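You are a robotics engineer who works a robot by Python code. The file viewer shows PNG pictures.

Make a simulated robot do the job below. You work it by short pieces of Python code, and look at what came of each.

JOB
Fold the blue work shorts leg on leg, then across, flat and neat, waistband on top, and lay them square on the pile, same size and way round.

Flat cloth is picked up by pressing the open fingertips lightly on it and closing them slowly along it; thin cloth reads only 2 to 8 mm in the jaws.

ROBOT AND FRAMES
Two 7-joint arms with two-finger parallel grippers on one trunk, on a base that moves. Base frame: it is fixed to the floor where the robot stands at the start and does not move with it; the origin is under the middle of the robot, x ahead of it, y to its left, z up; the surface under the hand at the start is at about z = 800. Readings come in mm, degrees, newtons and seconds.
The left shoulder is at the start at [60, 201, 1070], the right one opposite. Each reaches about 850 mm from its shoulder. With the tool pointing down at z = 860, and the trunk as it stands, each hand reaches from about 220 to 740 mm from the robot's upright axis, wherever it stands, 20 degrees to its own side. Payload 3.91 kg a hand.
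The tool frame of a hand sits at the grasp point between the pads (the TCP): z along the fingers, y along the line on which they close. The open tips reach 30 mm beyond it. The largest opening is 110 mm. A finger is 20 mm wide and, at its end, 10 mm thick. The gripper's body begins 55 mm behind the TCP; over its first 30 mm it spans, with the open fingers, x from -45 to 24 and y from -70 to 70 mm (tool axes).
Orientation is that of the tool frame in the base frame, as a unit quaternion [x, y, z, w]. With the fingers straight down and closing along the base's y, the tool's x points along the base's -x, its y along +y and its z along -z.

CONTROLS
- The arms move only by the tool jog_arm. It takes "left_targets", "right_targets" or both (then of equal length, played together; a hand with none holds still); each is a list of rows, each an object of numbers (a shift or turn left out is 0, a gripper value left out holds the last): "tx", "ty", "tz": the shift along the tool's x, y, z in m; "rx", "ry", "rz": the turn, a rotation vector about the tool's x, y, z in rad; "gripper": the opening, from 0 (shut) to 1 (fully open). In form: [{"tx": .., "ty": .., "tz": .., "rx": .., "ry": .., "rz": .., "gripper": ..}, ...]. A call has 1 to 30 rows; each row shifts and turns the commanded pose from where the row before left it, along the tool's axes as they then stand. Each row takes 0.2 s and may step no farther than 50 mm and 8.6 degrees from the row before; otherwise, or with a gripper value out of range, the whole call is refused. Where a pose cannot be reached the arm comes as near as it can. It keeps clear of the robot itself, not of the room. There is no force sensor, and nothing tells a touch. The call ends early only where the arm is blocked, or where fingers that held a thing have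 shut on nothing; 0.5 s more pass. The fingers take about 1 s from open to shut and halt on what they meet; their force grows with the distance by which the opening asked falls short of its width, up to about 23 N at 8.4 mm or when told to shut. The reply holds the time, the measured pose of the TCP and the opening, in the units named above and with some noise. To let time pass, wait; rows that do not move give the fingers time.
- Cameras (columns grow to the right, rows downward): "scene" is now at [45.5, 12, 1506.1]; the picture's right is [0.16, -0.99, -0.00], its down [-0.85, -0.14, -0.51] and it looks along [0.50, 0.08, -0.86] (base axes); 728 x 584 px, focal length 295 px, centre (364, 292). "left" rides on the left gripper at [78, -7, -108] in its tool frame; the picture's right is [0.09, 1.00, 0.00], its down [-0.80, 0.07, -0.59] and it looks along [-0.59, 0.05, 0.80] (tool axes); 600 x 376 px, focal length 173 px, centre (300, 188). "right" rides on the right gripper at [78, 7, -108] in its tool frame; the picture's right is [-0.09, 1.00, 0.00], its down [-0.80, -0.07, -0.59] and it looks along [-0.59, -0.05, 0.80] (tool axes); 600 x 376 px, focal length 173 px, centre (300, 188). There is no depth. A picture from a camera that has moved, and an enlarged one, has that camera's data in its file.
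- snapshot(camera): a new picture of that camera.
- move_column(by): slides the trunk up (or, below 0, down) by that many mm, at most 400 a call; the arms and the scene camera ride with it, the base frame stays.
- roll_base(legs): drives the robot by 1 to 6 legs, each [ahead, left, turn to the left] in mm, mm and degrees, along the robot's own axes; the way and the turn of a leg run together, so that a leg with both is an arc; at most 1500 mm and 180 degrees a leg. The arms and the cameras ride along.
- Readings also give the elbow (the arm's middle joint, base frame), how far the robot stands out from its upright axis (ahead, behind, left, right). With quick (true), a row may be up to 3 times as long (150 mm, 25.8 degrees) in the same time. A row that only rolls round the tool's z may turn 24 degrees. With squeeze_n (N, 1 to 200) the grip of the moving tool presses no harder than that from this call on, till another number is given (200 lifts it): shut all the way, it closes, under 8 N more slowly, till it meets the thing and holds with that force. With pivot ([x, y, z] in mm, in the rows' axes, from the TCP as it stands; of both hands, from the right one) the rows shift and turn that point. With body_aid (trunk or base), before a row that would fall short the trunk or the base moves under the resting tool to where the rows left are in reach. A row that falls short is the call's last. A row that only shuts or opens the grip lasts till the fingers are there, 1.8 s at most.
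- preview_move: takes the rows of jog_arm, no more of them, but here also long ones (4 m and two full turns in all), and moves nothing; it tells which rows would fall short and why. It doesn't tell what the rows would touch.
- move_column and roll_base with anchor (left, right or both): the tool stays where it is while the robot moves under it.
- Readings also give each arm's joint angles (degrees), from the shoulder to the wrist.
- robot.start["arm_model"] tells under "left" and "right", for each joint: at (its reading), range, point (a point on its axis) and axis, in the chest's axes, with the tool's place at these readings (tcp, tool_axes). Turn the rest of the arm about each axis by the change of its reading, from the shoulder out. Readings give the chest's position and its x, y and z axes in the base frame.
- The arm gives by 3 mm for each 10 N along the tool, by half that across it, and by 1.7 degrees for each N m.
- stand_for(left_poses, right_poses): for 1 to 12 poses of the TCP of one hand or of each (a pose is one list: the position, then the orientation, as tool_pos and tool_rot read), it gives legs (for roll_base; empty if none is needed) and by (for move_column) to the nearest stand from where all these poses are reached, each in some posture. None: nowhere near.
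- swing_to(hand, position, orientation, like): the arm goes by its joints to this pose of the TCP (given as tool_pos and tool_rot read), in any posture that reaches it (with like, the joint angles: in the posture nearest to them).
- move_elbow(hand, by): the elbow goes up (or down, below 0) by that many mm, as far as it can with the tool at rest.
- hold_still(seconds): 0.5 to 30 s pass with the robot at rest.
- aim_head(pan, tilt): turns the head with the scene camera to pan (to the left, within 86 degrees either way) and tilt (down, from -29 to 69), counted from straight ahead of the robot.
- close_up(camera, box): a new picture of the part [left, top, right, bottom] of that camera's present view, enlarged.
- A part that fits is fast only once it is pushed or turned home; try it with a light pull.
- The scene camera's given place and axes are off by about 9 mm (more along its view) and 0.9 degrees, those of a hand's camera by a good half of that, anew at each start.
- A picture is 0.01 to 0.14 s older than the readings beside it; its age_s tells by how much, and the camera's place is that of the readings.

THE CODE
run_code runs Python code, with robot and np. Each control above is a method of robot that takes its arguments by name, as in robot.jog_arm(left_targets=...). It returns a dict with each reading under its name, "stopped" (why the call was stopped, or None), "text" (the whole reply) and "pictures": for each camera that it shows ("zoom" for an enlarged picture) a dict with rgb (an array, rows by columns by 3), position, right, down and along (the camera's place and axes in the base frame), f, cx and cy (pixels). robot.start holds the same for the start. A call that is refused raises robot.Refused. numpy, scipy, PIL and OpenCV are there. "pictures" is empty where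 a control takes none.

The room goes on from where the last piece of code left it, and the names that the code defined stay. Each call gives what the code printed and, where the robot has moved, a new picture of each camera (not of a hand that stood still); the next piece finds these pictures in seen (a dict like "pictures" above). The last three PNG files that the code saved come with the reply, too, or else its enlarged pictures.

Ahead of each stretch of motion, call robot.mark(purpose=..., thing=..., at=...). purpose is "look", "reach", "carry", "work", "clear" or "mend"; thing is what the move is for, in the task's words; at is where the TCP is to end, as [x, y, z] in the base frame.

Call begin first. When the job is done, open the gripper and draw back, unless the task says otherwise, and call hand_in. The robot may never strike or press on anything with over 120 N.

Request:
begin()

```text
The code runs in /workdir/runs/start0.
clock: 0.0
left_tool_pos: [405.6, 184.6, 1131.9]
left_tool_rot: [0.0, 1.0, 0.0, -0.001]
left_opening: 110.0
left_joint angles: [-17.2, 10.3, 0.3, 95.9, -19.4, 80.6, 21.7]
left_elbow: [118.0, 299.0, 1389.0]
right_tool_pos: [420.9, -145.7, 1062.9]
right_tool_rot: [-0.001, 1.0, 0.001, 0.0]
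right_opening: 110.0
right_joint angles: [-9.5, 18.7, 11.2, 101.0, -23.9, 69.5, 30.4]
right_elbow: [167.0, -294.0, 1377.0]
trunk travel left (down, up): [-514.0, 76.0]
robot x, y, heading: [-1.9, 1.6, -0.1]
stands out: [470.0, 290.0, 370.0, 360.0]
chest position: [1.6, 0.1, 1070.1]
chest axes: [[1.0, 0.0, -0.0015], [0.0, 1.0, -0.0001], [0.0015, 0.0001, 1.0]]
head pan, tilt: [9.2, 59.2]
at 0 s; pictures: scene, right, left
```

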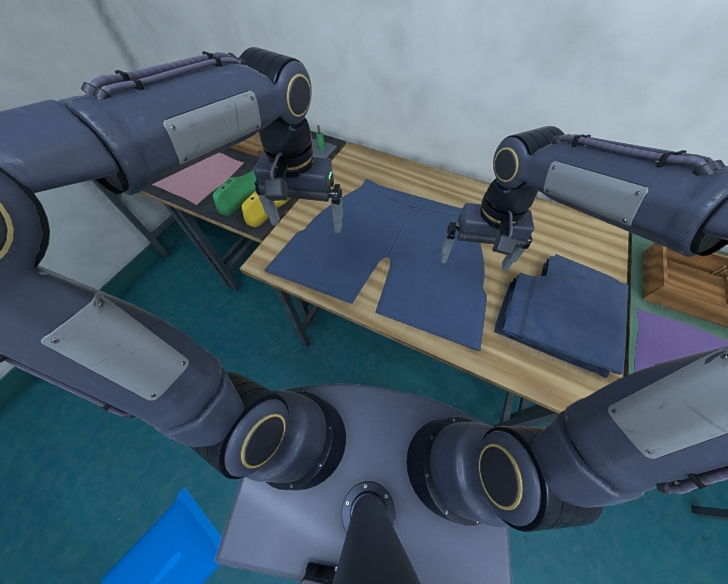

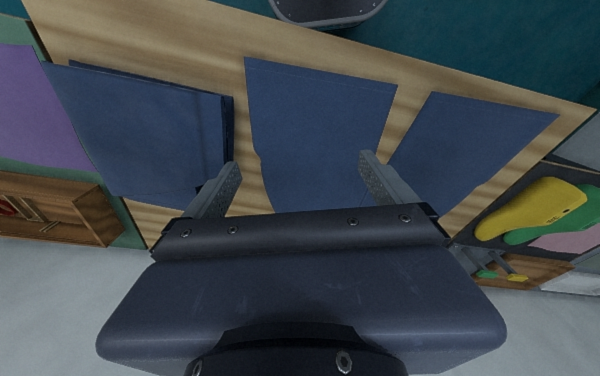

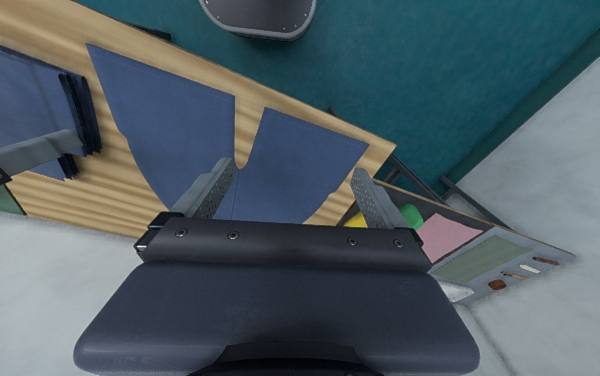

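```python
import numpy as np, json
from PIL import Image
print(robot.start.keys())
for k,v in robot.start['pictures'].items():
    print(k,{a:b for a,b in v.items() if a!='rgb'})
print(robot.start['arm_model'])
r=robot.close_up(camera='scene',box=[230,130,510,370])
Image.fromarray(r['pictures']['zoom']['rgb']).save('z1.png')
z1=r['pictures']['zoom'];print({a:b for a,b in z1.items() if a!='rgb'}, z1['rgb'].shape)
r=robot.close_up(camera='scene',box=[480,235,650,395])
z2=r['pictures']['zoom'];print({a:b for a,b in z2.items() if a!='rgb'}, z2['rgb'].shape)
Image.fromarray(r['pictures']['zoom']['rgb']).save('z2.png')
r=robot.close_up(camera='right',box=[20,30,280,230])
z3=r['pictures']['zoom'];print({a:b for a,b in z3.items() if a!='rgb'}, z3['rgb'].shape)
Image.fromarray(r['pictures']['zoom']['rgb']).save('z3.png')
```

```text
dict_keys(['stopped', 'text', 'clock', 'left_tool_pos', 'left_tool_rot', 'left_opening', 'left_joint angles', 'left_elbow', 'right_tool_pos', 'right_tool_rot', 'right_opening', 'right_joint angles', 'right_elbow', 'trunk travel left (down, up)', 'robot x, y, heading', 'stands out', 'chest position', 'chest axes', 'head pan, tilt', 'pictures', 'arm_model'])
scene {'position': array([  45.5,   12. , 1506.1]), 'right': array([ 1.599e-01, -9.871e-01, -2.000e-04]), 'down': array([-0.8485, -0.1374, -0.511 ]), 'along': array([ 0.5044,  0.0819, -0.8596]), 'f': 295.2, 'cx': 364.0, 'cy': 292.0, 'age_s': 0.031}
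right {'position': array([ 343.5, -139.4, 1171.7]), 'right': array([0.0865, 0.9962, 0.0019]), 'down': array([ 0.8001, -0.0706,  0.5959]), 'along': array([ 0.5937, -0.05  , -0.8031]), 'f': 172.8, 'cx': 300.0, 'cy': 188.0, 'age_s': 0.022}
left {'position': array([ 327.1,  176.7, 1240.7]), 'right': array([-8.780e-02,  9.961e-01,  7.000e-04]), 'down': array([0.8008, 0.0702, 0.5947]), 'along': array([ 0.5924,  0.0527, -0.8039]), 'f': 172.8, 'cx': 300.0, 'cy': 188.0, 'age_s': 0.021}
{'left': {'at': [-17.16, 10.33, 0.25, 95.87, -19.42, 80.58, 21.74], 'range': [[-129.0, 129.0], [-84.0, 118.0], [-147.0, 147.0], [2.0, 152.0], [-164.0, 164.0], [-115.0, 115.0], [-172.0, 172.0]], 'point': [[58.6, 146.2, -150.9], [58.4, 201.3, 0.3], [75.6, 230.5, 95.9], [115.8, 298.5, 318.9], [207.3, 262.0, 302.7], [401.7, 184.4, 268.3], [401.9, 184.4, 198.3]], 'axis': [[-0.0014, 0.3428, 0.9394], [0.2955, 0.8976, -0.3271], [-0.1699, -0.2876, -0.9426], [0.2996, 0.8961, -0.3274], [-0.9165, 0.3657, 0.1622], [0.3707, 0.9288, 0.0007], [-0.0017, -0.0001, 1.0]], 'slides': [False, False, False, False, False, False, False], 'tcp': [402.1, 184.5, 63.3], 'tool_axes': [[-1.0, 0.0003, -0.0017], [0.0003, 1.0, 0.0001], [0.0017, 0.0001, -1.0]]}, 'right': {'at': [-9.49, 18.69, 11.15, 101.02, -23.87, 69.55, 30.39], 'range': [[-129.0, 129.0], [-84.0, 118.0], [-147.0, 147.0], [2.0, 152.0], [-164.0, 164.0], [-115.0, 115.0], [-172.0, 172.0]], 'point': [[58.6, -146.3, -150.9], [58.4, -201.5, 0.3], [90.3, -229.4, 92.4], [164.7, -294.5, 307.4], [245.4, -247.0, 272.8], [417.0, -146.1, 199.3], [417.2, -146.0, 129.3]], 'axis': [[0.0014, 0.343, -0.9394], [-0.1654, 0.9265, 0.338], [0.3146, -0.2753, 0.9084], [-0.3431, 0.8594, 0.3792], [0.8086, 0.4756, -0.3463], [-0.5071, 0.8619, -0.0005], [0.0031, 0.0013, -1.0]], 'slides': [False,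 False, False, False, False, False, False], 'tcp': [417.6, -145.9, -5.7], 'tool_axes': [[-1.0, -0.0014, -0.0031], [-0.0014, 1.0, 0.0013], [0.0031, 0.0013, -1.0]]}}
{'position': array([  45.5,   12. , 1506.1]), 'right': array([ 1.599e-01, -9.871e-01, -2.000e-04]), 'down': array([-0.8485, -0.1374, -0.511 ]), 'along': array([ 0.5044,  0.0819, -0.8596]), 'f': 718.4, 'cx': 349.4, 'cy': 394.2, 'age_s': 0.031} (584, 728, 3)
{'position': array([  45.5,   12. , 1506.1]), 'right': array([ 1.599e-01, -9.871e-01, -2.000e-04]), 'down': array([-0.8485, -0.1374, -0.511 ]), 'along': array([ 0.5044,  0.0819, -0.8596]), 'f': 1077.6, 'cx': -369.7, 'cy': 208.1, 'age_s': 0.031} (584, 728, 3)
{'position': array([ 343.5, -139.4, 1171.7]), 'right': array([0.0865, 0.9962, 0.0019]), 'down': array([ 0.8001, -0.0706,  0.5959]), 'along': array([ 0.5937, -0.05  , -0.8031]), 'f': 325.0, 'cx': 564.0, 'cy': 297.0, 'age_s': 0.022} (376, 600, 3)
at 0 s; pictures: z1.png, z2.png, z3.png
```

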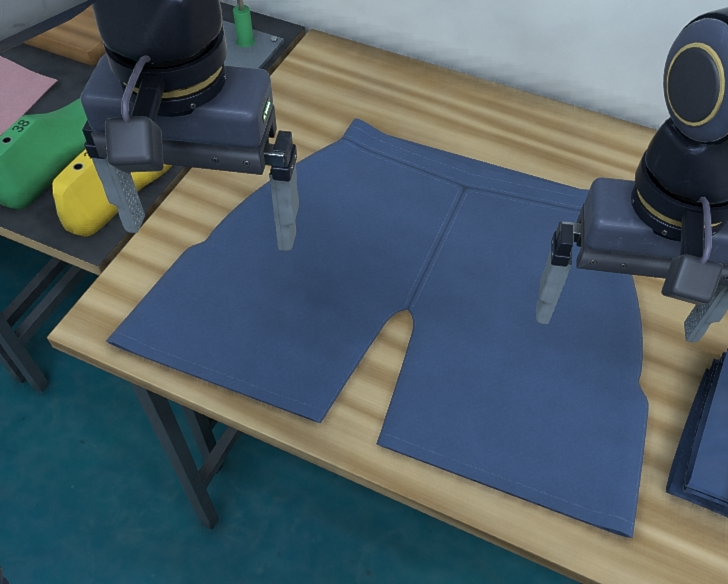

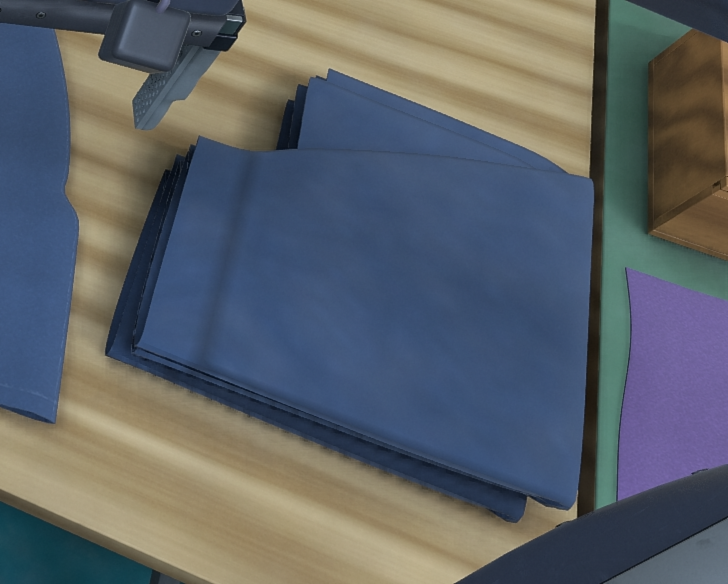

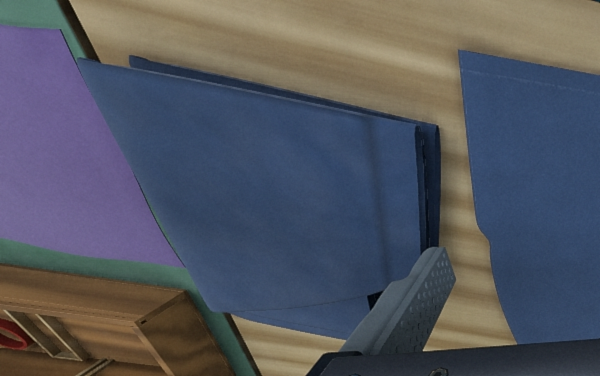

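```python
import cv2
def ray(p,u,v):
    d=p['along']+p['right']*(u-p['cx'])/p['f']+p['down']*(v-p['cy'])/p['f']
    return d/np.linalg.norm(d)
def hit(p,u,v,z=800.):
    d=ray(p,u,v); return p['position']+d*(z-p['position'][2])/d[2]
def proj(p,X):
    X=np.asarray(X,float)-p['position']
    w=X@p['along']
    return np.stack([p['cx']+p['f']*(X@p['right'])/w,p['cy']+p['f']*(X@p['down'])/w],-1)
def tri(obs):
    A=np.zeros((3,3));b=np.zeros(3)
    for p,u,v in obs:
        d=ray(p,u,v);M=np.eye(3)-np.outer(d,d);A+=M;b+=M@p['position']
    X=np.linalg.solve(A,b)
    return X,[np.linalg.norm(np.cross(X-p['position'],ray(p,u,v))) for p,u,v in obs]
def ortho(p,z=800.,xr=(150,950),yr=(-700,500),s=1.0,grid=True):
    xs=np.arange(xr[1],xr[0],-1/s);ys=np.arange(yr[1],yr[0],-1/s)
    Y,X=np.meshgrid(ys,xs)
    uv=proj(p,np.stack([X,Y,np.full_like(X,z)],-1)).astype(np.float32)
    im=cv2.remap(np.ascontiguousarray(p['rgb']),uv[...,0]-0.5,uv[...,1]-0.5,cv2.INTER_CUBIC)
    if grid:
        for x in range(int(np.ceil(xr[0]/100)*100),int(xr[1]),100):
            r=int((xr[1]-x)*s);cv2.line(im,(0,r),(im.shape[1],r),(255,255,0),1);cv2.putText(im,str(x),(2,r-2),0,0.4,(255,60,60),1)
        for y in range(int(np.ceil(yr[0]/100)*100),int(yr[1]),100):
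            c=int((yr[1]-y)*s);cv2.line(im,(c,0),(c,im.shape[0]),(255,255,0),1);cv2.putText(im,str(y),(c+2,12),0,0.4,(255,60,60),1)
    return im
P0=robot.start['pictures']
Image.fromarray(ortho(P0['scene'])).save('o1.png')
Image.fromarray(ortho(P0['right'])).save('o2.png')
Image.fromarray(ortho(P0['left'])).save('o3.png')
S,R,L=P0['scene'],P0['right'],P0['left']
print(tri([(z1,633,537),(z3,458.5,50),(L,86,43)]))
print(tri([(z1,377,443),(R,397,85),(L,235,95)]))
print(tri([(z1,321,422),(R,432,92),(L,265,107)]))
print(tri([(z1,107,342),(R,559,114),(L,369,145)]))
print(tri([(z1,48,339),(R,598,108),(L,396,146)]))
```

```text
(array([ 333.83913114, -230.38380493,  812.40301136]), [np.float64(0.6643962904970084), np.float64(2.5090393817977463), np.float64(2.842900756978513)])
(array([399.81742304,  37.53372461, 804.07589539]), [np.float64(1.961806921057016), np.float64(4.00602313568671), np.float64(2.785479296007096)])
(array([417.0645432 , 103.9172238 , 805.07491646]), [np.float64(0.6578434645769975), np.float64(3.8172381376883373), np.float64(4.4070519145018405)])
(array([482.39639774, 373.55799459, 806.29832696]), [np.float64(1.00537644840935), np.float64(6.671930474815832), np.float64(7.646456998409296)])
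(array([478.89117524, 447.35019769, 802.3659315 ]), [np.float64(1.9310269619814004), np.float64(7.113105766601501), np.float64(8.975147675392634)])
at 0 s; pictures: o1.png, o2.png, o3.png
```

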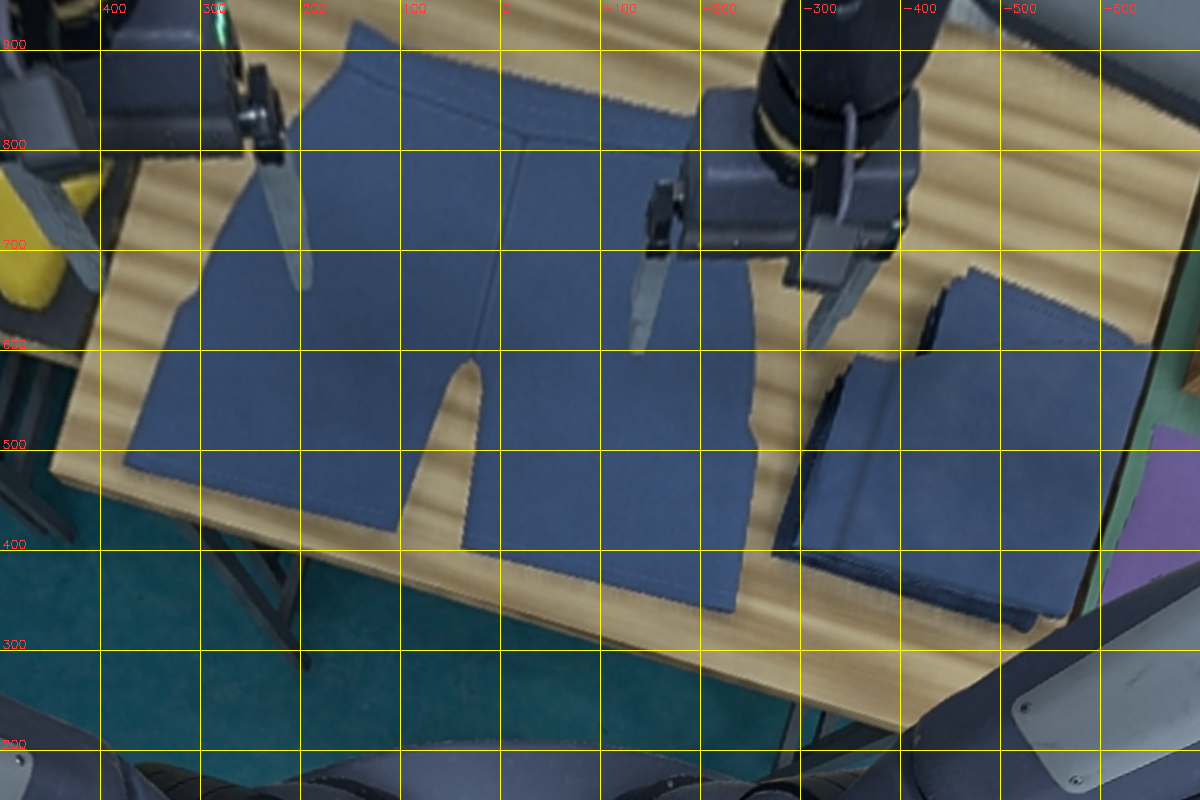

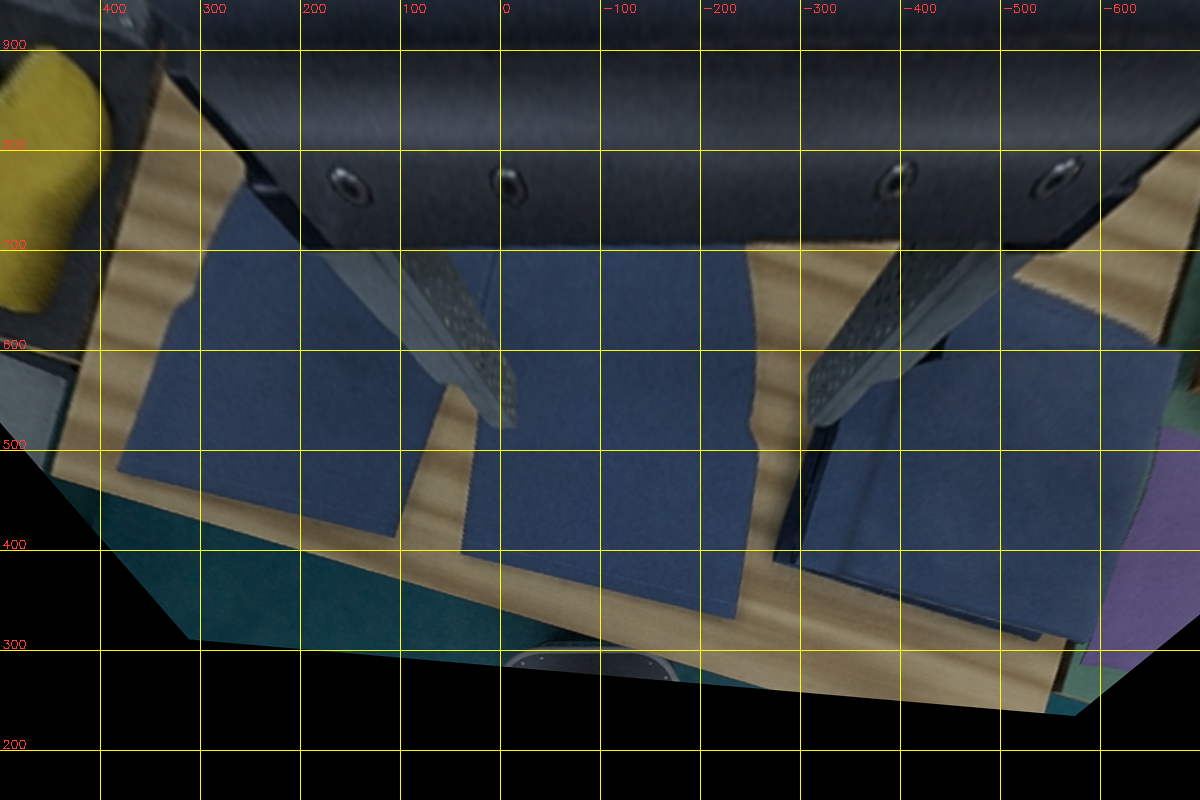

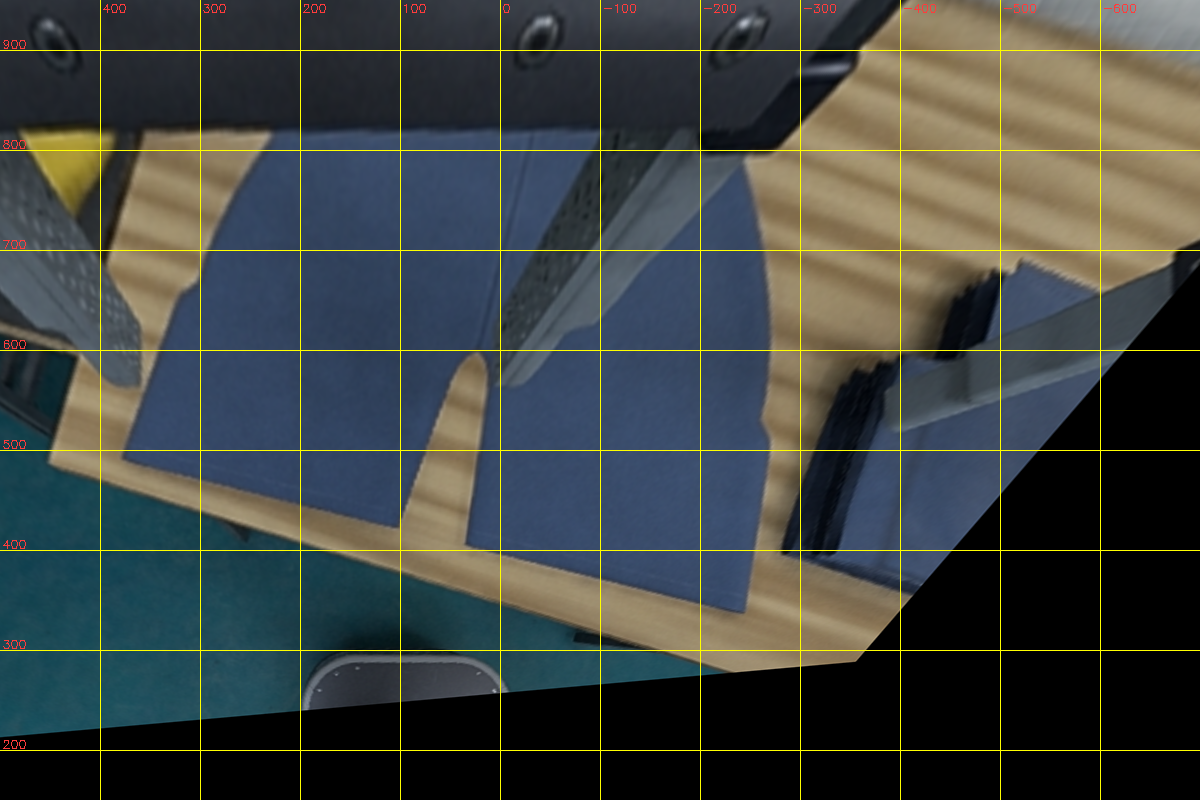

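```python
def zoom(cam,box,name=None):
    r=robot.close_up(camera=cam,box=[int(b) for b in box]); z=r['pictures']['zoom']
    if name: Image.fromarray(z['rgb']).save(name)
    return z
def gam(im,g=0.6): return (255*(im/255.)**g).astype(np.uint8)
za=zoom('left',[10,55,130,190]);Image.fromarray(cv2.resize(gam(za['rgb']),None,fx=2,fy=2,interpolation=cv2.INTER_CUBIC)).save('a.png')
zb=zoom('scene',[485,245,605,345]);Image.fromarray(gam(zb['rgb'])).save('b.png')
zc=zoom('scene',[345,165,475,255]);Image.fromarray(gam(zc['rgb'])).save('c.png')
```

```text
at 0 s; pictures: a.png, b.png, c.png
```

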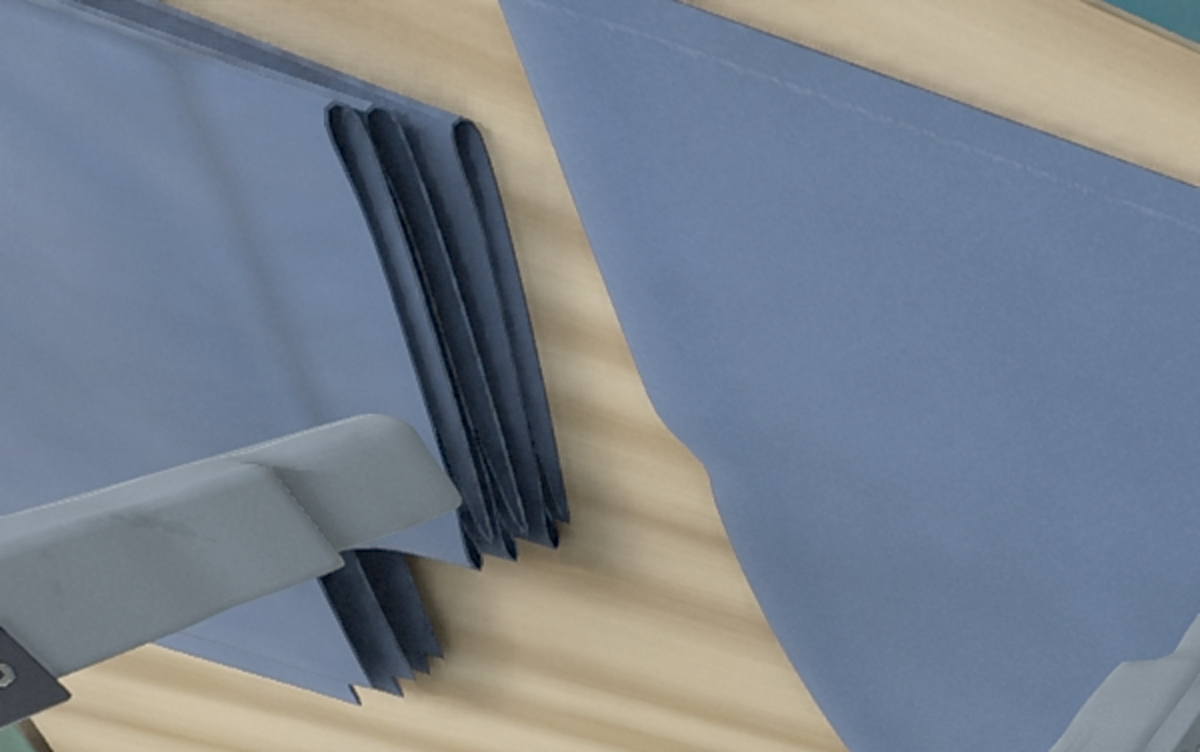

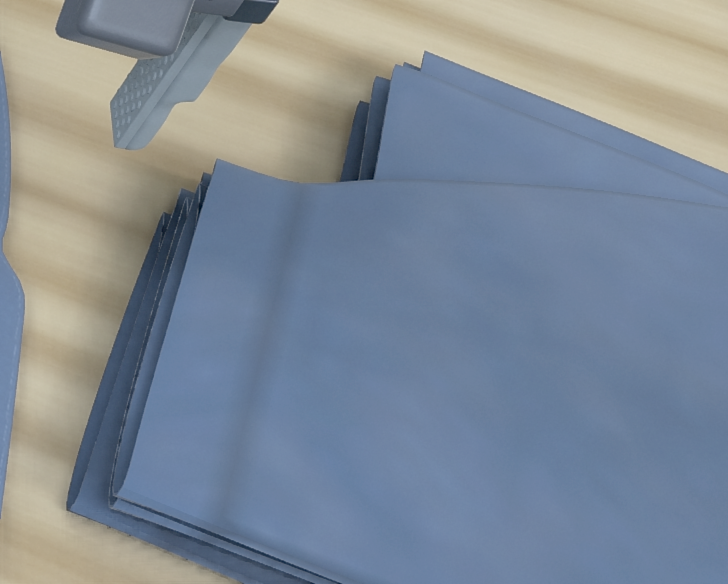

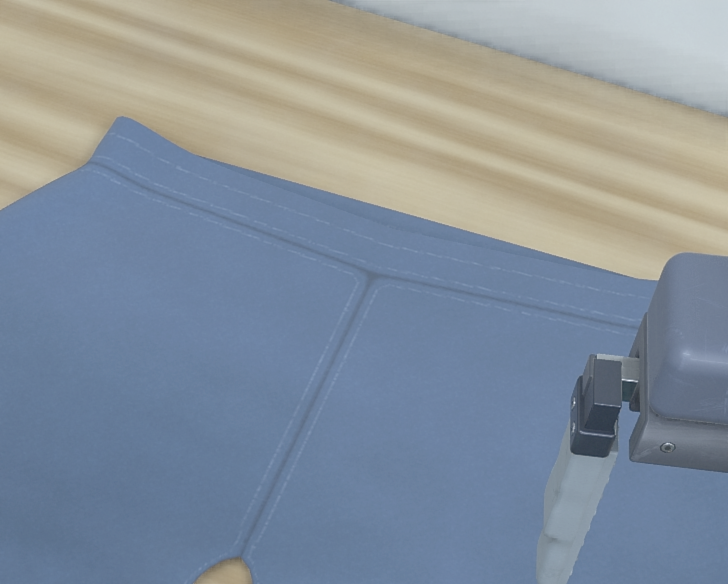

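```python
def tiles(cam,pts,half=25,size=300,g=0.65,cols=4,name='t.png'):
    out=[];zs=[]
    for (u,v) in pts:
        z=zoom(cam,[u-half*1.25,v-half,u+half*1.25,v+half]) if cam=='scene' else zoom(cam,[u-half*1.6,v-half,u+half*1.6,v+half])
        base=CUR[cam]
        k=z['f']/base['f']
        # resample to a tile in the base picture's pixel coordinates
        us=u-half+(np.arange(size)+.5)*2*half/size; vs=v-half+(np.arange(size)+.5)*2*half/size
        U,V=np.meshgrid((us-base['cx'])*k+z['cx']-.5,(vs-base['cy'])*k+z['cy']-.5)
        t=gam(cv2.remap(np.ascontiguousarray(z['rgb']),U.astype(np.float32),V.astype(np.float32),cv2.INTER_CUBIC),g).copy()
        c=size//2
        cv2.line(t,(c-4,c),(c+4,c),(255,0,0),1);cv2.line(t,(c,c-4),(c,c+4),(255,0,0),1)
        cv2.putText(t,f'{u},{v}',(3,14),0,0.5,(255,0,0),1)
        t[0]=0;t[:,0]=0
        out.append(t)
    while len(out)%cols: out.append(np.zeros_like(out[0]))
    im=np.vstack([np.hstack(out[i:i+cols]) for i in range(0,len(out),cols)])
    Image.fromarray(im).save(name)
CUR=dict(P0)
tiles('scene',[(264,271),(352,303),(375,312),(481,351),(388,256),(367,179),(240,269),(518,331),(534,273),(627,284),(623,374),(570,254)],half=15,name='t1.png')
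tiles('right',[(559,114),(432,92),(397,85),(244,57),(598,108),(221,97),(42,61),(113,196)],half=15,name='t2.png')
tiles('left',[(369,145),(265,107),(235,95),(86,43),(396,146),(243,168),(58,73),(77,156),(67,180),(90,76),(99,153),(79,173)],half=15,name='t3.png')
```

```text
Traceback (most recent call last):
  File "code4", line 22, in <module>
    tiles('right',[(559,114),(432,92),(397,85),(244,57),(598,108),(221,97),(42,61),(113,196)],half=15,name='t2.png')
    ~~~~~^^^^^^^^^^^^^^^^^^^^^^^^^^^^^^^^^^^^^^^^^^^^^^^^^^^^^^^^^^^^^^^^^^^^^^^^^^^^^^^^^^^^^^^^^^^^^^^^^^^^^^^^^^^
  File "code4", line 5, in tiles
    z=zoom(cam,[u-half*1.25,v-half,u+half*1.25,v+half]) if cam=='scene' else zoom(cam,[u-half*1.6,v-half,u+half*1.6,v+half])
                                                                             ~~~~^^^^^^^^^^^^^^^^^^^^^^^^^^^^^^^^^^^^^^^^^^^
  File "code3", line 3, in zoom
    r=robot.close_up(camera=cam,box=[int(b) for b in box]); z=r['pictures']['zoom']
Refused: 622 is not a number from 0 to 600
at 0 s; pictures: t1.png
```

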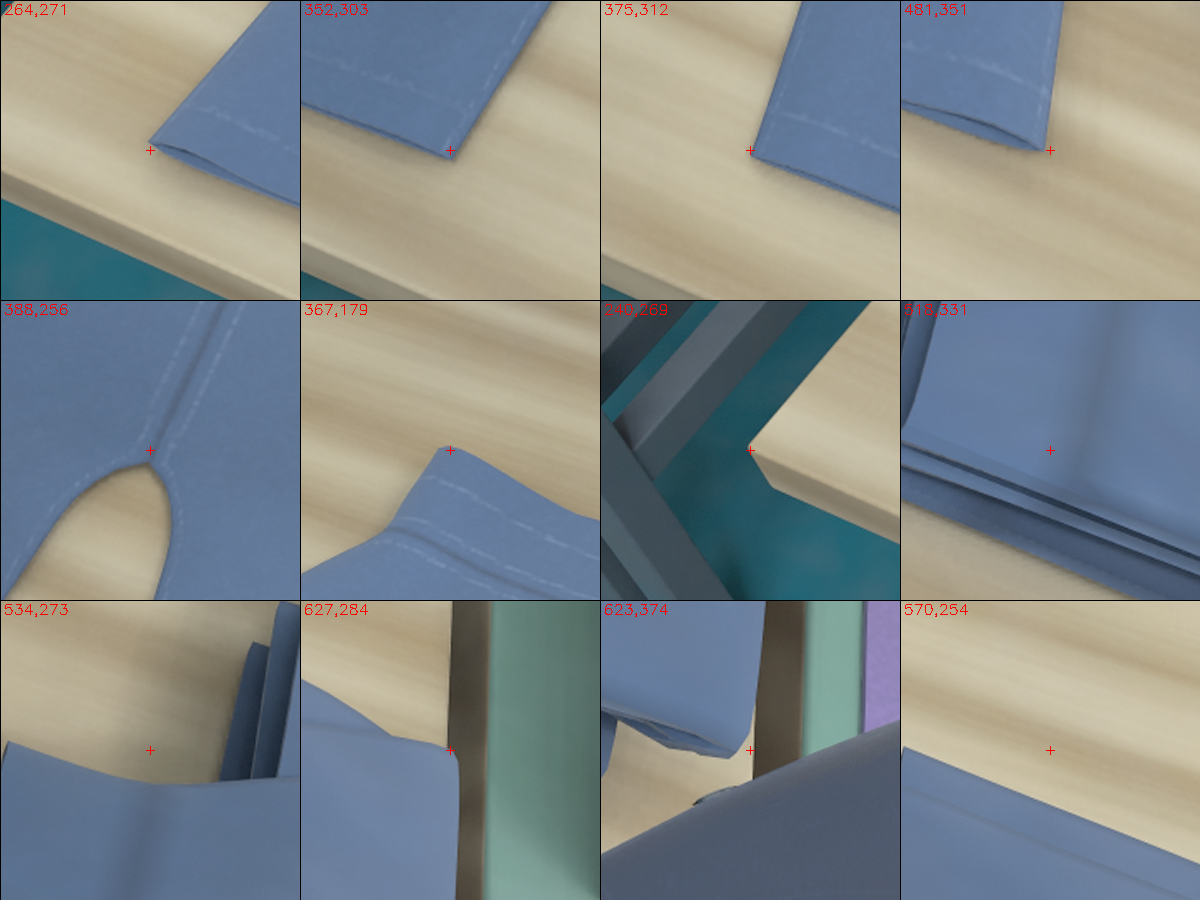

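```python
def zoom(cam,box,name=None):
    W,H=(728,584) if cam=='scene' else (600,376)
    b=[int(np.clip(box[0],0,W)),int(np.clip(box[1],0,H)),int(np.clip(box[2],0,W)),int(np.clip(box[3],0,H))]
    r=robot.close_up(camera=cam,box=b); z=r['pictures']['zoom']
    if name: Image.fromarray(z['rgb']).save(name)
    return z
tiles('right',[(559,114),(432,92),(397,85),(244,57),(598,108),(221,97),(42,61),(113,196)],half=15,name='t2.png')
tiles('left',[(369,145),(265,107),(235,95),(86,43),(396,146),(243,168),(58,73),(77,156),(67,180),(90,76),(99,153),(79,173)],half=15,name='t3.png')
```

```text
at 0 s; pictures: t2.png, t3.png
```

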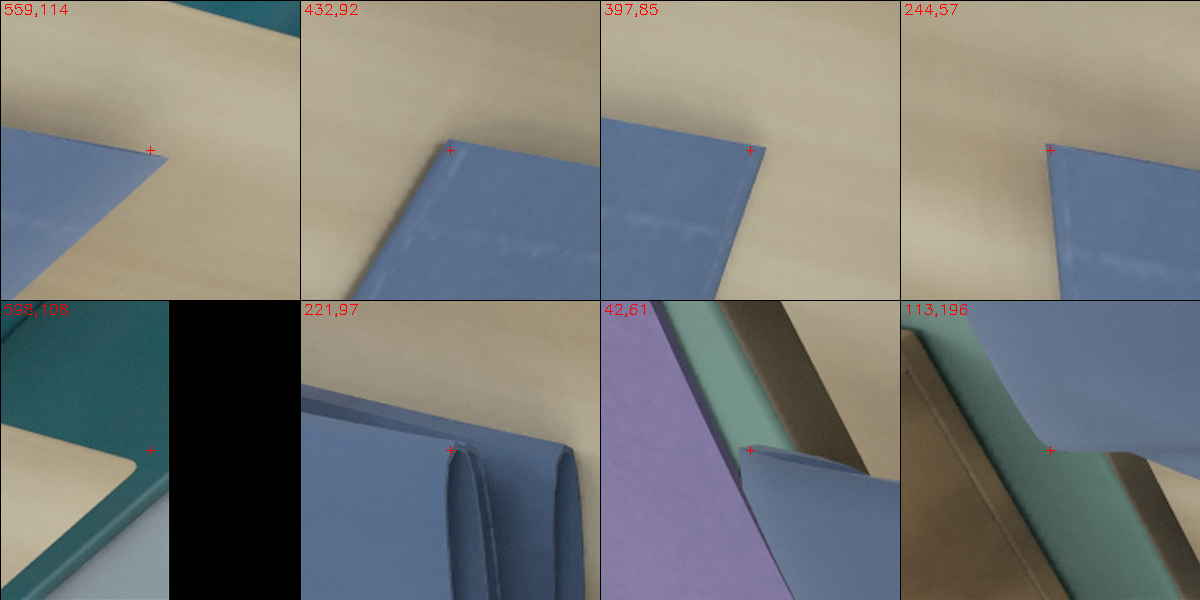

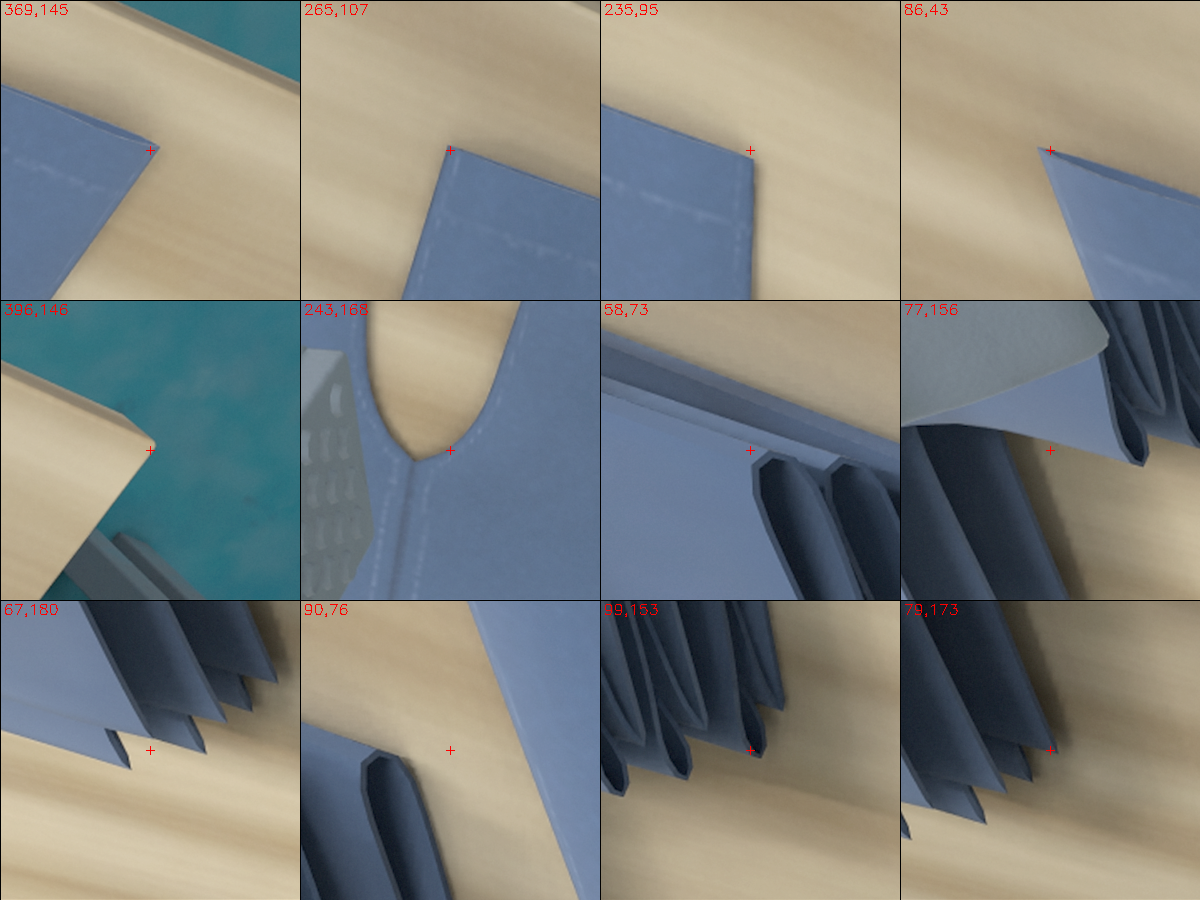

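```python
from scipy.optimize import least_squares
from scipy.spatial.transform import Rotation as Rot
np.set_printoptions(precision=1,suppress=True)
def meta(p): return {k:(np.array(v) if k in('position','right','down','along') else v) for k,v in p.items() if k!='rgb'}
def corr(p,e):
    M=np.stack([p['right'],p['down'],p['along']],1)
    M2=M@Rot.from_rotvec(np.radians(e[3:6])).as_matrix()
    q=dict(p);q['position']=p['position']+M@e[:3];q['right'],q['down'],q['along']=M2.T
    return q
OBS=[]
def add(cam,p,d,stand=0):
    for k,uv in d.items(): OBS.append((cam,meta(p),k,np.array(uv,float),stand))
add('scene',S,dict(hemL=(263.9,270.2),inL=(352.3,303.9),inR=(375.2,312.6),hemR=(480.5,351.0),crotch=(387.8,257.3),waistL=(366.3,178.6),tc=(239.9,268.7),pwn=(503.7,328.5),pwf=(519.8,272.1),pff=(627.3,284),pfn=(621.3,374.6),phf=(555.4,253.7)))
add('right',R,dict(hemL=(560.8,114.8),inL=(431.9,90.9),inR=(398.6,84.8),hemR=(243.5,56.4),tc=(596.7,109.3),pwn=(221.2,96.6),pfn=(40.9,60.8),pff=(112.6,195.8)))
add('left',L,dict(hemL=(369.9,144.8),inL=(264.8,106.6),inR=(235.4,95.9),hemR=(84.7,42.7),tc=(396.6,145.4),crotch=(239.4,169.2),pwn=(58.3,74.5),pwf=(86.3,157.5),phf=(65,181.8)))
ONT=dict(hemL=3,inL=2,inR=2,hemR=3,crotch=2,waistL=3,tc=-1)
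LOOSE={'pff':4,'pfn':3,'tc':2,'pwn':2}
def BA(zprior=(800,10)):
    names=sorted({o[2] for o in OBS});cams=['scene','left','right']
    X0=np.array([hit(*[(o[1],*o[3]) for o in OBS if o[2]==n][0],805) for n in names])
    def un(x): return {c:x[6*i:6*i+6] for i,c in enumerate(cams)},x[18],dict(zip(names,x[19:].reshape(-1,3)))
    def f(x):
        E,zt,X=un(x);r=[]
        for c,p,n,uv,st in OBS: r+=list((proj(corr(p,E[c]),X[n])-uv)/(0.3*LOOSE.get(n,1)))
        for c in cams:
            s=1 if c=='scene' else .55
            r+=list(E[c]/(s*np.array([4,4,7,.52,.52,.52])))
        for n,h in ONT.items():
            if n in X: r.append((X[n][2]-zt-h)/1.0)
        r.append((zt-zprior[0])/zprior[1])
        return np.array(r)
    s=least_squares(f,np.r_[np.zeros(18),800,X0.ravel()])
    E,zt,X=un(s.x);cov=np.linalg.inv(s.jac.T@s.jac)
    print('cost',s.cost,'zt',zt,'+-',cov[18,18]**.5)
    return E,zt,X
E,zt,X=BA()
print({k:np.round(v,2).tolist() for k,v in E.items()})
for k,v in X.items(): print(k,v)
H0=(X['hemL']+X['hemR'])/2; dv=X['hemL']-X['hemR']; th=np.arctan2(-dv[0],dv[1]); print(H0,np.degrees(th))
eu=np.array([np.cos(th),np.sin(th),0]);ev=np.array([-np.sin(th),np.cos(th),0]);H0[2]=0
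def uvz(P): P=np.asarray(P)-H0; return np.array([P@eu,P@ev,P[...,2]]).T
def W(u,v,z): return H0+u*eu+v*ev+np.array([0,0,z])
for k,v in X.items(): print(k,uvz(v))
print('robot',uvz([0,0,0]))
```

```text
cost 9.347261374287735 zt 802.4564790684121 +- 4.548248610037724
{'scene': [-2.12, 0.68, -4.38, 0.14, 0.13, 0.13], 'left': [-0.55, -2.76, 1.13, 0.26, 0.33, 0.04], 'right': [0.37, 2.87, 0.59, -0.18, -0.11, 0.25]}
crotch [589.8  27.8 804.4]
hemL [484.2 377.6 806.6]
hemR [ 334.1 -232.9  806.2]
inL [416.9 104.8 803.9]
inR [400.8  39.8 803.7]
pff [ 566.6 -609.9  850.2]
pfn [ 312.4 -529.7  846. ]
phf [ 653.6 -448.2  836.4]
pwf [ 567.5 -337.4  840.7]
pwn [ 386.3 -277.8  842.3]
tc [482.1 450.8 800.9]
waistL [930.  145.7 805.5]
[409.2  72.3 806.4] -13.812899627694472
crotch [186.1  -0.1 804.4]
hemL [ -0.  314.4 806.6]
hemR [   0.  -314.4  806.2]
inL [ -0.3  33.3 803.9]
inR [ -0.4 -33.6 803.7]
pff [ 315.8 -624.9  850.2]
pfn [  49.8 -607.8  846. ]
phf [ 361.7 -447.2  836.4]
pwf [ 251.6 -360.1  840.7]
pwn [  61.4 -345.5  842.3]
tc [-19.5 384.9 800.9]
waistL [488.2 195.6 805.5]
robot [-380.1 -167.9    0. ]
at 0 s; pictures: none, as the robot has not moved
```

```python
def orthoT(p,z=805.,ur=(-100,560),vr=(-700,420),s=1.1,grid=50,g=0.7):
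    us=ur[1]-(np.arange(int((ur[1]-ur[0])*s))+.5)/s; vs=vr[1]-(np.arange(int((vr[1]-vr[0])*s))+.5)/s
    V,U=np.meshgrid(vs,us)
    P=H0+U[...,None]*eu+V[...,None]*ev; P[...,2]=z
    uv=proj(p,P).astype(np.float32)
    im=gam(cv2.remap(np.ascontiguousarray(p['rgb']),uv[...,0]-0.5,uv[...,1]-0.5,cv2.INTER_CUBIC),g).copy()
    if grid:
        ov=im.copy()
        for u in range(int(np.ceil(ur[0]/grid)*grid),int(ur[1]),grid):
            r=int(round((ur[1]-u)*s));cv2.line(ov,(0,r),(im.shape[1],r),(255,255,0),1)
        for v in range(int(np.ceil(vr[0]/grid)*grid),int(vr[1]),grid):
            c=int(round((vr[1]-v)*s));cv2.line(ov,(c,0),(c,im.shape[0]),(255,255,0),1)
        im=cv2.addWeighted(im,.7,ov,.3,0)
        for u in range(int(np.ceil(ur[0]/grid)*grid),int(ur[1]),grid): cv2.putText(im,str(u),(2,int((ur[1]-u)*s)-2),0,0.4,(255,0,0),1)
        for v in range(int(np.ceil(vr[0]/grid)*grid),int(vr[1]),grid): cv2.putText(im,str(v),(int((vr[1]-v)*s)+2,12),0,0.4,(255,0,0),1)
    return im
def sv(im,n): Image.fromarray(im).save(n)
sv(orthoT(corr(z1,E['scene']),vr=(-400,420),s=1.4),'o1.png')
sv(orthoT(corr(z2,E['scene']),z=843,ur=(0,420),vr=(-700,-280),s=2.2),'o2.png')
zf=zoom('scene',[400,330,728,584]);sv(gam(zf['rgb']),'o3.png')
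```

```text
at 0 s; pictures: o1.png, o2.png, o3.png
```

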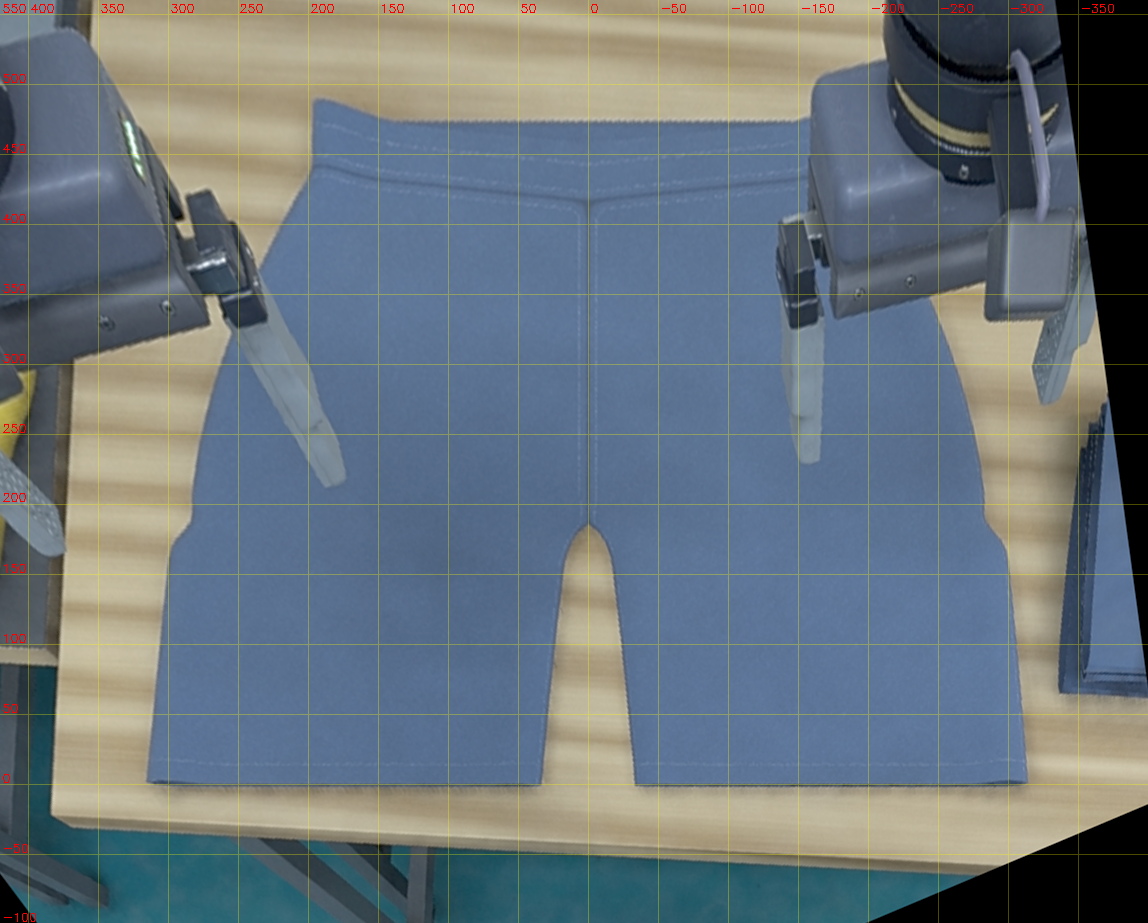

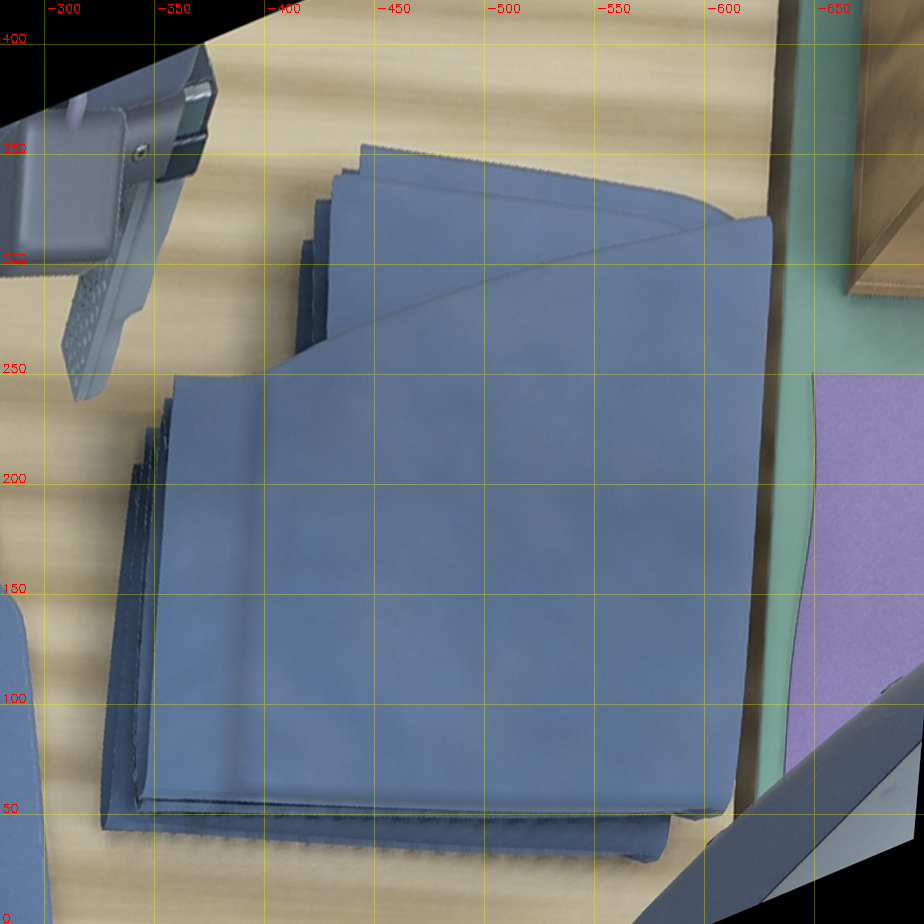

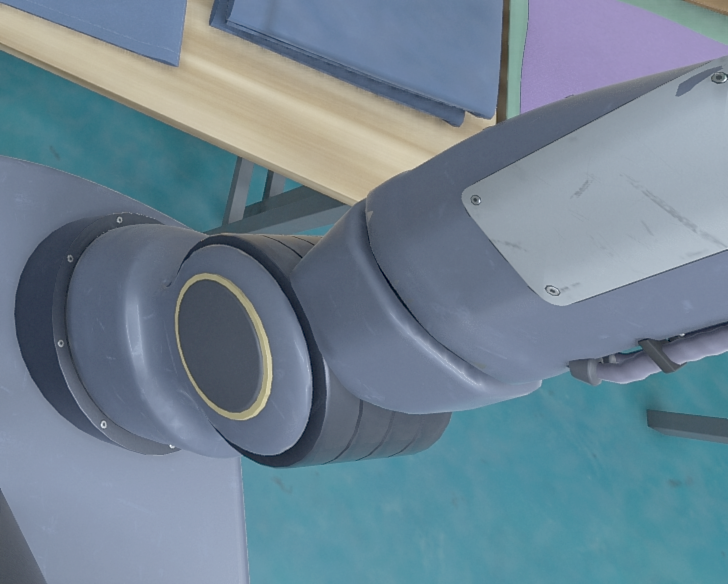

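```python
Sc=corr(S,E['scene'])
print('left leg foot',uvz(hit(Sc,306,346,0)),'other foot',uvz(hit(Sc,240,290,0)))
for z in (400,500,600,700): print(z,'right leg',uvz(hit(Sc,504,421,z)),uvz(hit(Sc,509,394,z)),' left leg',uvz(hit(Sc,284,294,z)))
for pt in [(370,383),(300,388),(450,398),(485,420),(243,478),(217,562),(505,525)]: print(pt,hit(Sc,*pt,880))
AM=robot.start['arm_model']
def fk(h,q):
    m=AM[h];T=np.eye(4);pts=[]
    for i in range(7):
        p=np.array(m['point'][i]);pts.append(T[:3,:3]@p+T[:3,3])
        Rr=cv2.Rodrigues(np.array(m['axis'][i])/np.linalg.norm(m['axis'][i])*np.radians(q[i]-m['at'][i]))[0]
        A=np.eye(4);A[:3,:3]=Rr;A[:3,3]=p-Rr@p;T=T@A
    return T[:3,:3]@np.array(m['tcp'])+T[:3,3],T[:3,:3]@np.array(m['tool_axes']).T,np.array(pts)
def ik(h,P,Rm,q0,w=0.02):
    rg=np.array(AM[h]['range'])
    def f(q):
        p,r,_=fk(h,q);return np.r_[p-P,200*cv2.Rodrigues(r.T@Rm)[0].ravel(),w*(q-q0)]
    s=least_squares(f,np.clip(q0,rg[:,0]+3.1,rg[:,1]-3.1),bounds=(rg[:,0]+3,rg[:,1]-3),max_nfev=60)
    return s.x,np.linalg.norm(s.fun[:6])
R0=np.diag([-1.,1,-1])
def rot(a,d): return Rot.from_euler(a,d,degrees=True).as_matrix()
def ori(yaw=0,tilt=0,flip=0): return rot('z',np.degrees(th))@rot('x',flip)@rot('z',yaw)@rot('y',-tilt)@R0
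def segd(a,b,c,d):
    t=np.linspace(0,1,15)[:,None];A=a+(b-a)*t;B=c+(d-c)*t
    return np.linalg.norm(A[:,None]-B[None],axis=-1).min()
def caps(h,q):
    p,r,pts=fk(h,q)
    return [(pts[1],pts[3],62),(pts[3],pts[5],55),(pts[5],p-r[:,2]*100,48),(p-r[:,2]*85-r[:,1]*45,p-r[:,2]*85+r[:,1]*45,40),(p+r@np.array([78,0,-108]),p+r@np.array([30,0,-130]),28),(p-r[:,2]*55,p+r[:,2]*25,20)]
def clear(ql,qr): return min(segd(a,b,c,d)-r1-r2 for a,b,r1 in caps('left',ql) for c,d,r2 in caps('right',qr))
def tochest(stand,P,Rm):
    u0,v0,hd,zc=stand;Rc=rot('z',np.degrees(th)+hd);return Rc.T@(P-W(u0,v0,zc)),Rc.T@Rm
def test(stand,seq,ql=None,qr=None,verbose=True):
    ql=np.array(AM['left']['at']) if ql is None else ql;qr=np.array(AM['right']['at']) if qr is None else qr
    for (l,r) in seq:
        ql,el=ik('left',*tochest(stand,*l),ql);qr,er=ik('right',*tochest(stand,*r),qr)
        if verbose: print(f' L{np.round(ql).astype(int)} e{el:.0f} R{np.round(qr).astype(int)} e{er:.0f} clear {clear(ql,qr):.0f}')
    return ql,qr
def tip(u,v,z,yaw=0,tilt=0,flip=0):
    Rm=ori(yaw,tilt,flip);return W(u,v,z)-Rm[:,2]*30,Rm
for stand in [(-275,-200,30,1070),(-275,-100,20,1070),(-275,0,15,1070),(-275,-250,15,1070)]:
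    print(stand)
    test(stand,[(tip(35,290,802),tip(425,185,802,15,35)),(tip(35,0,1050),tip(425,0,960,10,35)),(tip(35,-270,812),tip(425,-165,812,0,25,15))])
```

```text
left leg foot [ 57.4 360.6   0. ] other foot [214.6 893.4   0. ]
400 right leg [ -23.  -538.4  400. ] [  76.1 -540.3  400. ]  left leg [124.4 429.6 400. ]
500 right leg [ -51.7 -502.9  500. ] [  38.4 -504.6  500. ]  left leg [ 82.4 377.9 500. ]
600 right leg [ -80.5 -467.4  600. ] [   0.7 -469.   600. ]  left leg [ 40.3 326.1 600. ]
700 right leg [-109.3 -431.9  700. ] [ -37.  -433.3  700. ]  left leg [ -1.7 274.4 700. ]
(370, 383) [196.4  25.  880. ]
(300, 388) [163.4 167.2 880. ]
(450, 398) [ 192.2 -141.1  880. ]
(485, 420) [ 160.9 -209.7  880. ]
(243, 478) [ -6.4 226.6 880. ]
(217, 562) [-121.9  226.2  880. ]
(505, 525) [  -1.2 -234.7  880. ]
(-275, -200, 30, 1070)
 L[ 11  49   3  90 -33  43 -15] e0 R[-17 101  -4   5 -39  53  45] e3 clear 181
 L[-24  24  18 100 -23  72  22] e0 R[-18  52 -13  70 -43  37  56] e0 clear 87
 L[-59  68   9  92 -27  42  57] e0 R[ 14  50  -3  88 -39  12  49] e0 clear 2
(-275, -100, 20, 1070)
 L[  8  40  -3 110 -36  31   1] e0 R[-22  87  -8  37 -42  38  52] e0 clear 176
 L[-32  24  17 103 -21  71  39] e0 R[-18  49 -11  76 -43  32  49] e0 clear 67
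 L[-61  74  10  80 -24  48  65] e0 R[ 19  51   6  84 -37  16  35] e0 clear -20
(-275, 0, 15, 1070)
 L[ -6  39  -9 122 -38  24  20] e0 R[-23  78 -13  57 -43  24  53] e0 clear 165
 L[-46  30  12  98 -18  71  50] e0 R[-13  44 -10  82 -41  27  39] e0 clear 38
 L[-67  84   9  58 -19  59  67] e0 R[ 29  52  14  80 -31  21  16] e0 clear -41
(-275, -250, 15, 1070)
 L[ 32  40   0  92 -27  40 -27] e0 R[-32 107  -2   5 -41  41  47] e75 clear 185
 L[  0   9  22 110 -23  72  16] e0 R[-29  74  -4  36 -39  53  47] e0 clear 77
 L[-46  58   4 108 -32  33  63] e0 R[ -6  65  -1  69 -34  23  49] e0 clear 44
at 0 s; pictures: none, as the robot has not moved
```

```python
def pl(pr): return [float(x) for x in pr[0]]+[float(x) for x in Rot.from_matrix(pr[1]).as_quat()]
def sf(l,r):
    kw={}
    if l: kw['left_poses']=[pl(x) for x in l]
    if r: kw['right_poses']=[pl(x) for x in r]
    try:
        a=robot.stand_for(**kw)
    except robot.Refused as e: print('ref',e);return
    print(a['text'])
    legs=a.get('legs')
    if legs:
        x,y,h=-1.9,1.6,-0.1
        for g in legs:
            hm=np.radians(h+g[2]/2); x+=g[0]*np.cos(hm)-g[1]*np.sin(hm); y+=g[0]*np.sin(hm)+g[1]*np.cos(hm); h+=g[2]
        print('  ->',uvz([x,y,0]),h-np.degrees(th))
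sf([tip(35,290,802)],[tip(425,185,802,15,35)])
sf([tip(35,290,802),tip(35,-270,812)],[tip(425,185,802,15,35),tip(425,-165,812,0,25,15)])
for u in (400,450,500,550): sf(None,[tip(u,-150,802)])
sf([tip(100,-610,860)],[tip(280,-620,860)])
```

```text
legs: [[225.0, 150.0, 0.0]]
by: 0.0
  -> [-199.3   32.2    0. ] 13.712899627694473
legs: [[150.0, 75.0, 0.0]]
by: 0.0
  -> [-254.3  -58.4    0. ] 13.712899627694473
legs: [[225.0, 0.0, 0.0]]
by: 0.0
  -> [-163.7 -113.5    0. ] 13.712899627694473
legs: [[225.0, 0.0, 0.0]]
by: 0.0
  -> [-163.7 -113.5    0. ] 13.712899627694473
legs: [[300.0, 0.0, 0.0]]
by: 0.0
  -> [-90.8 -95.7   0. ] 13.712899627694473
legs: [[375.0, 0.0, 0.0]]
by: 0.0
  -> [-18. -78.   0.] 13.712899627694473
legs: [[75.0, -225.0, 0.0], [0.0, 0.0, -15.0]]
by: 0.0
  -> [-256.1 -367.7    0. ] -1.2871003723055274
at 0 s; pictures: scene
```

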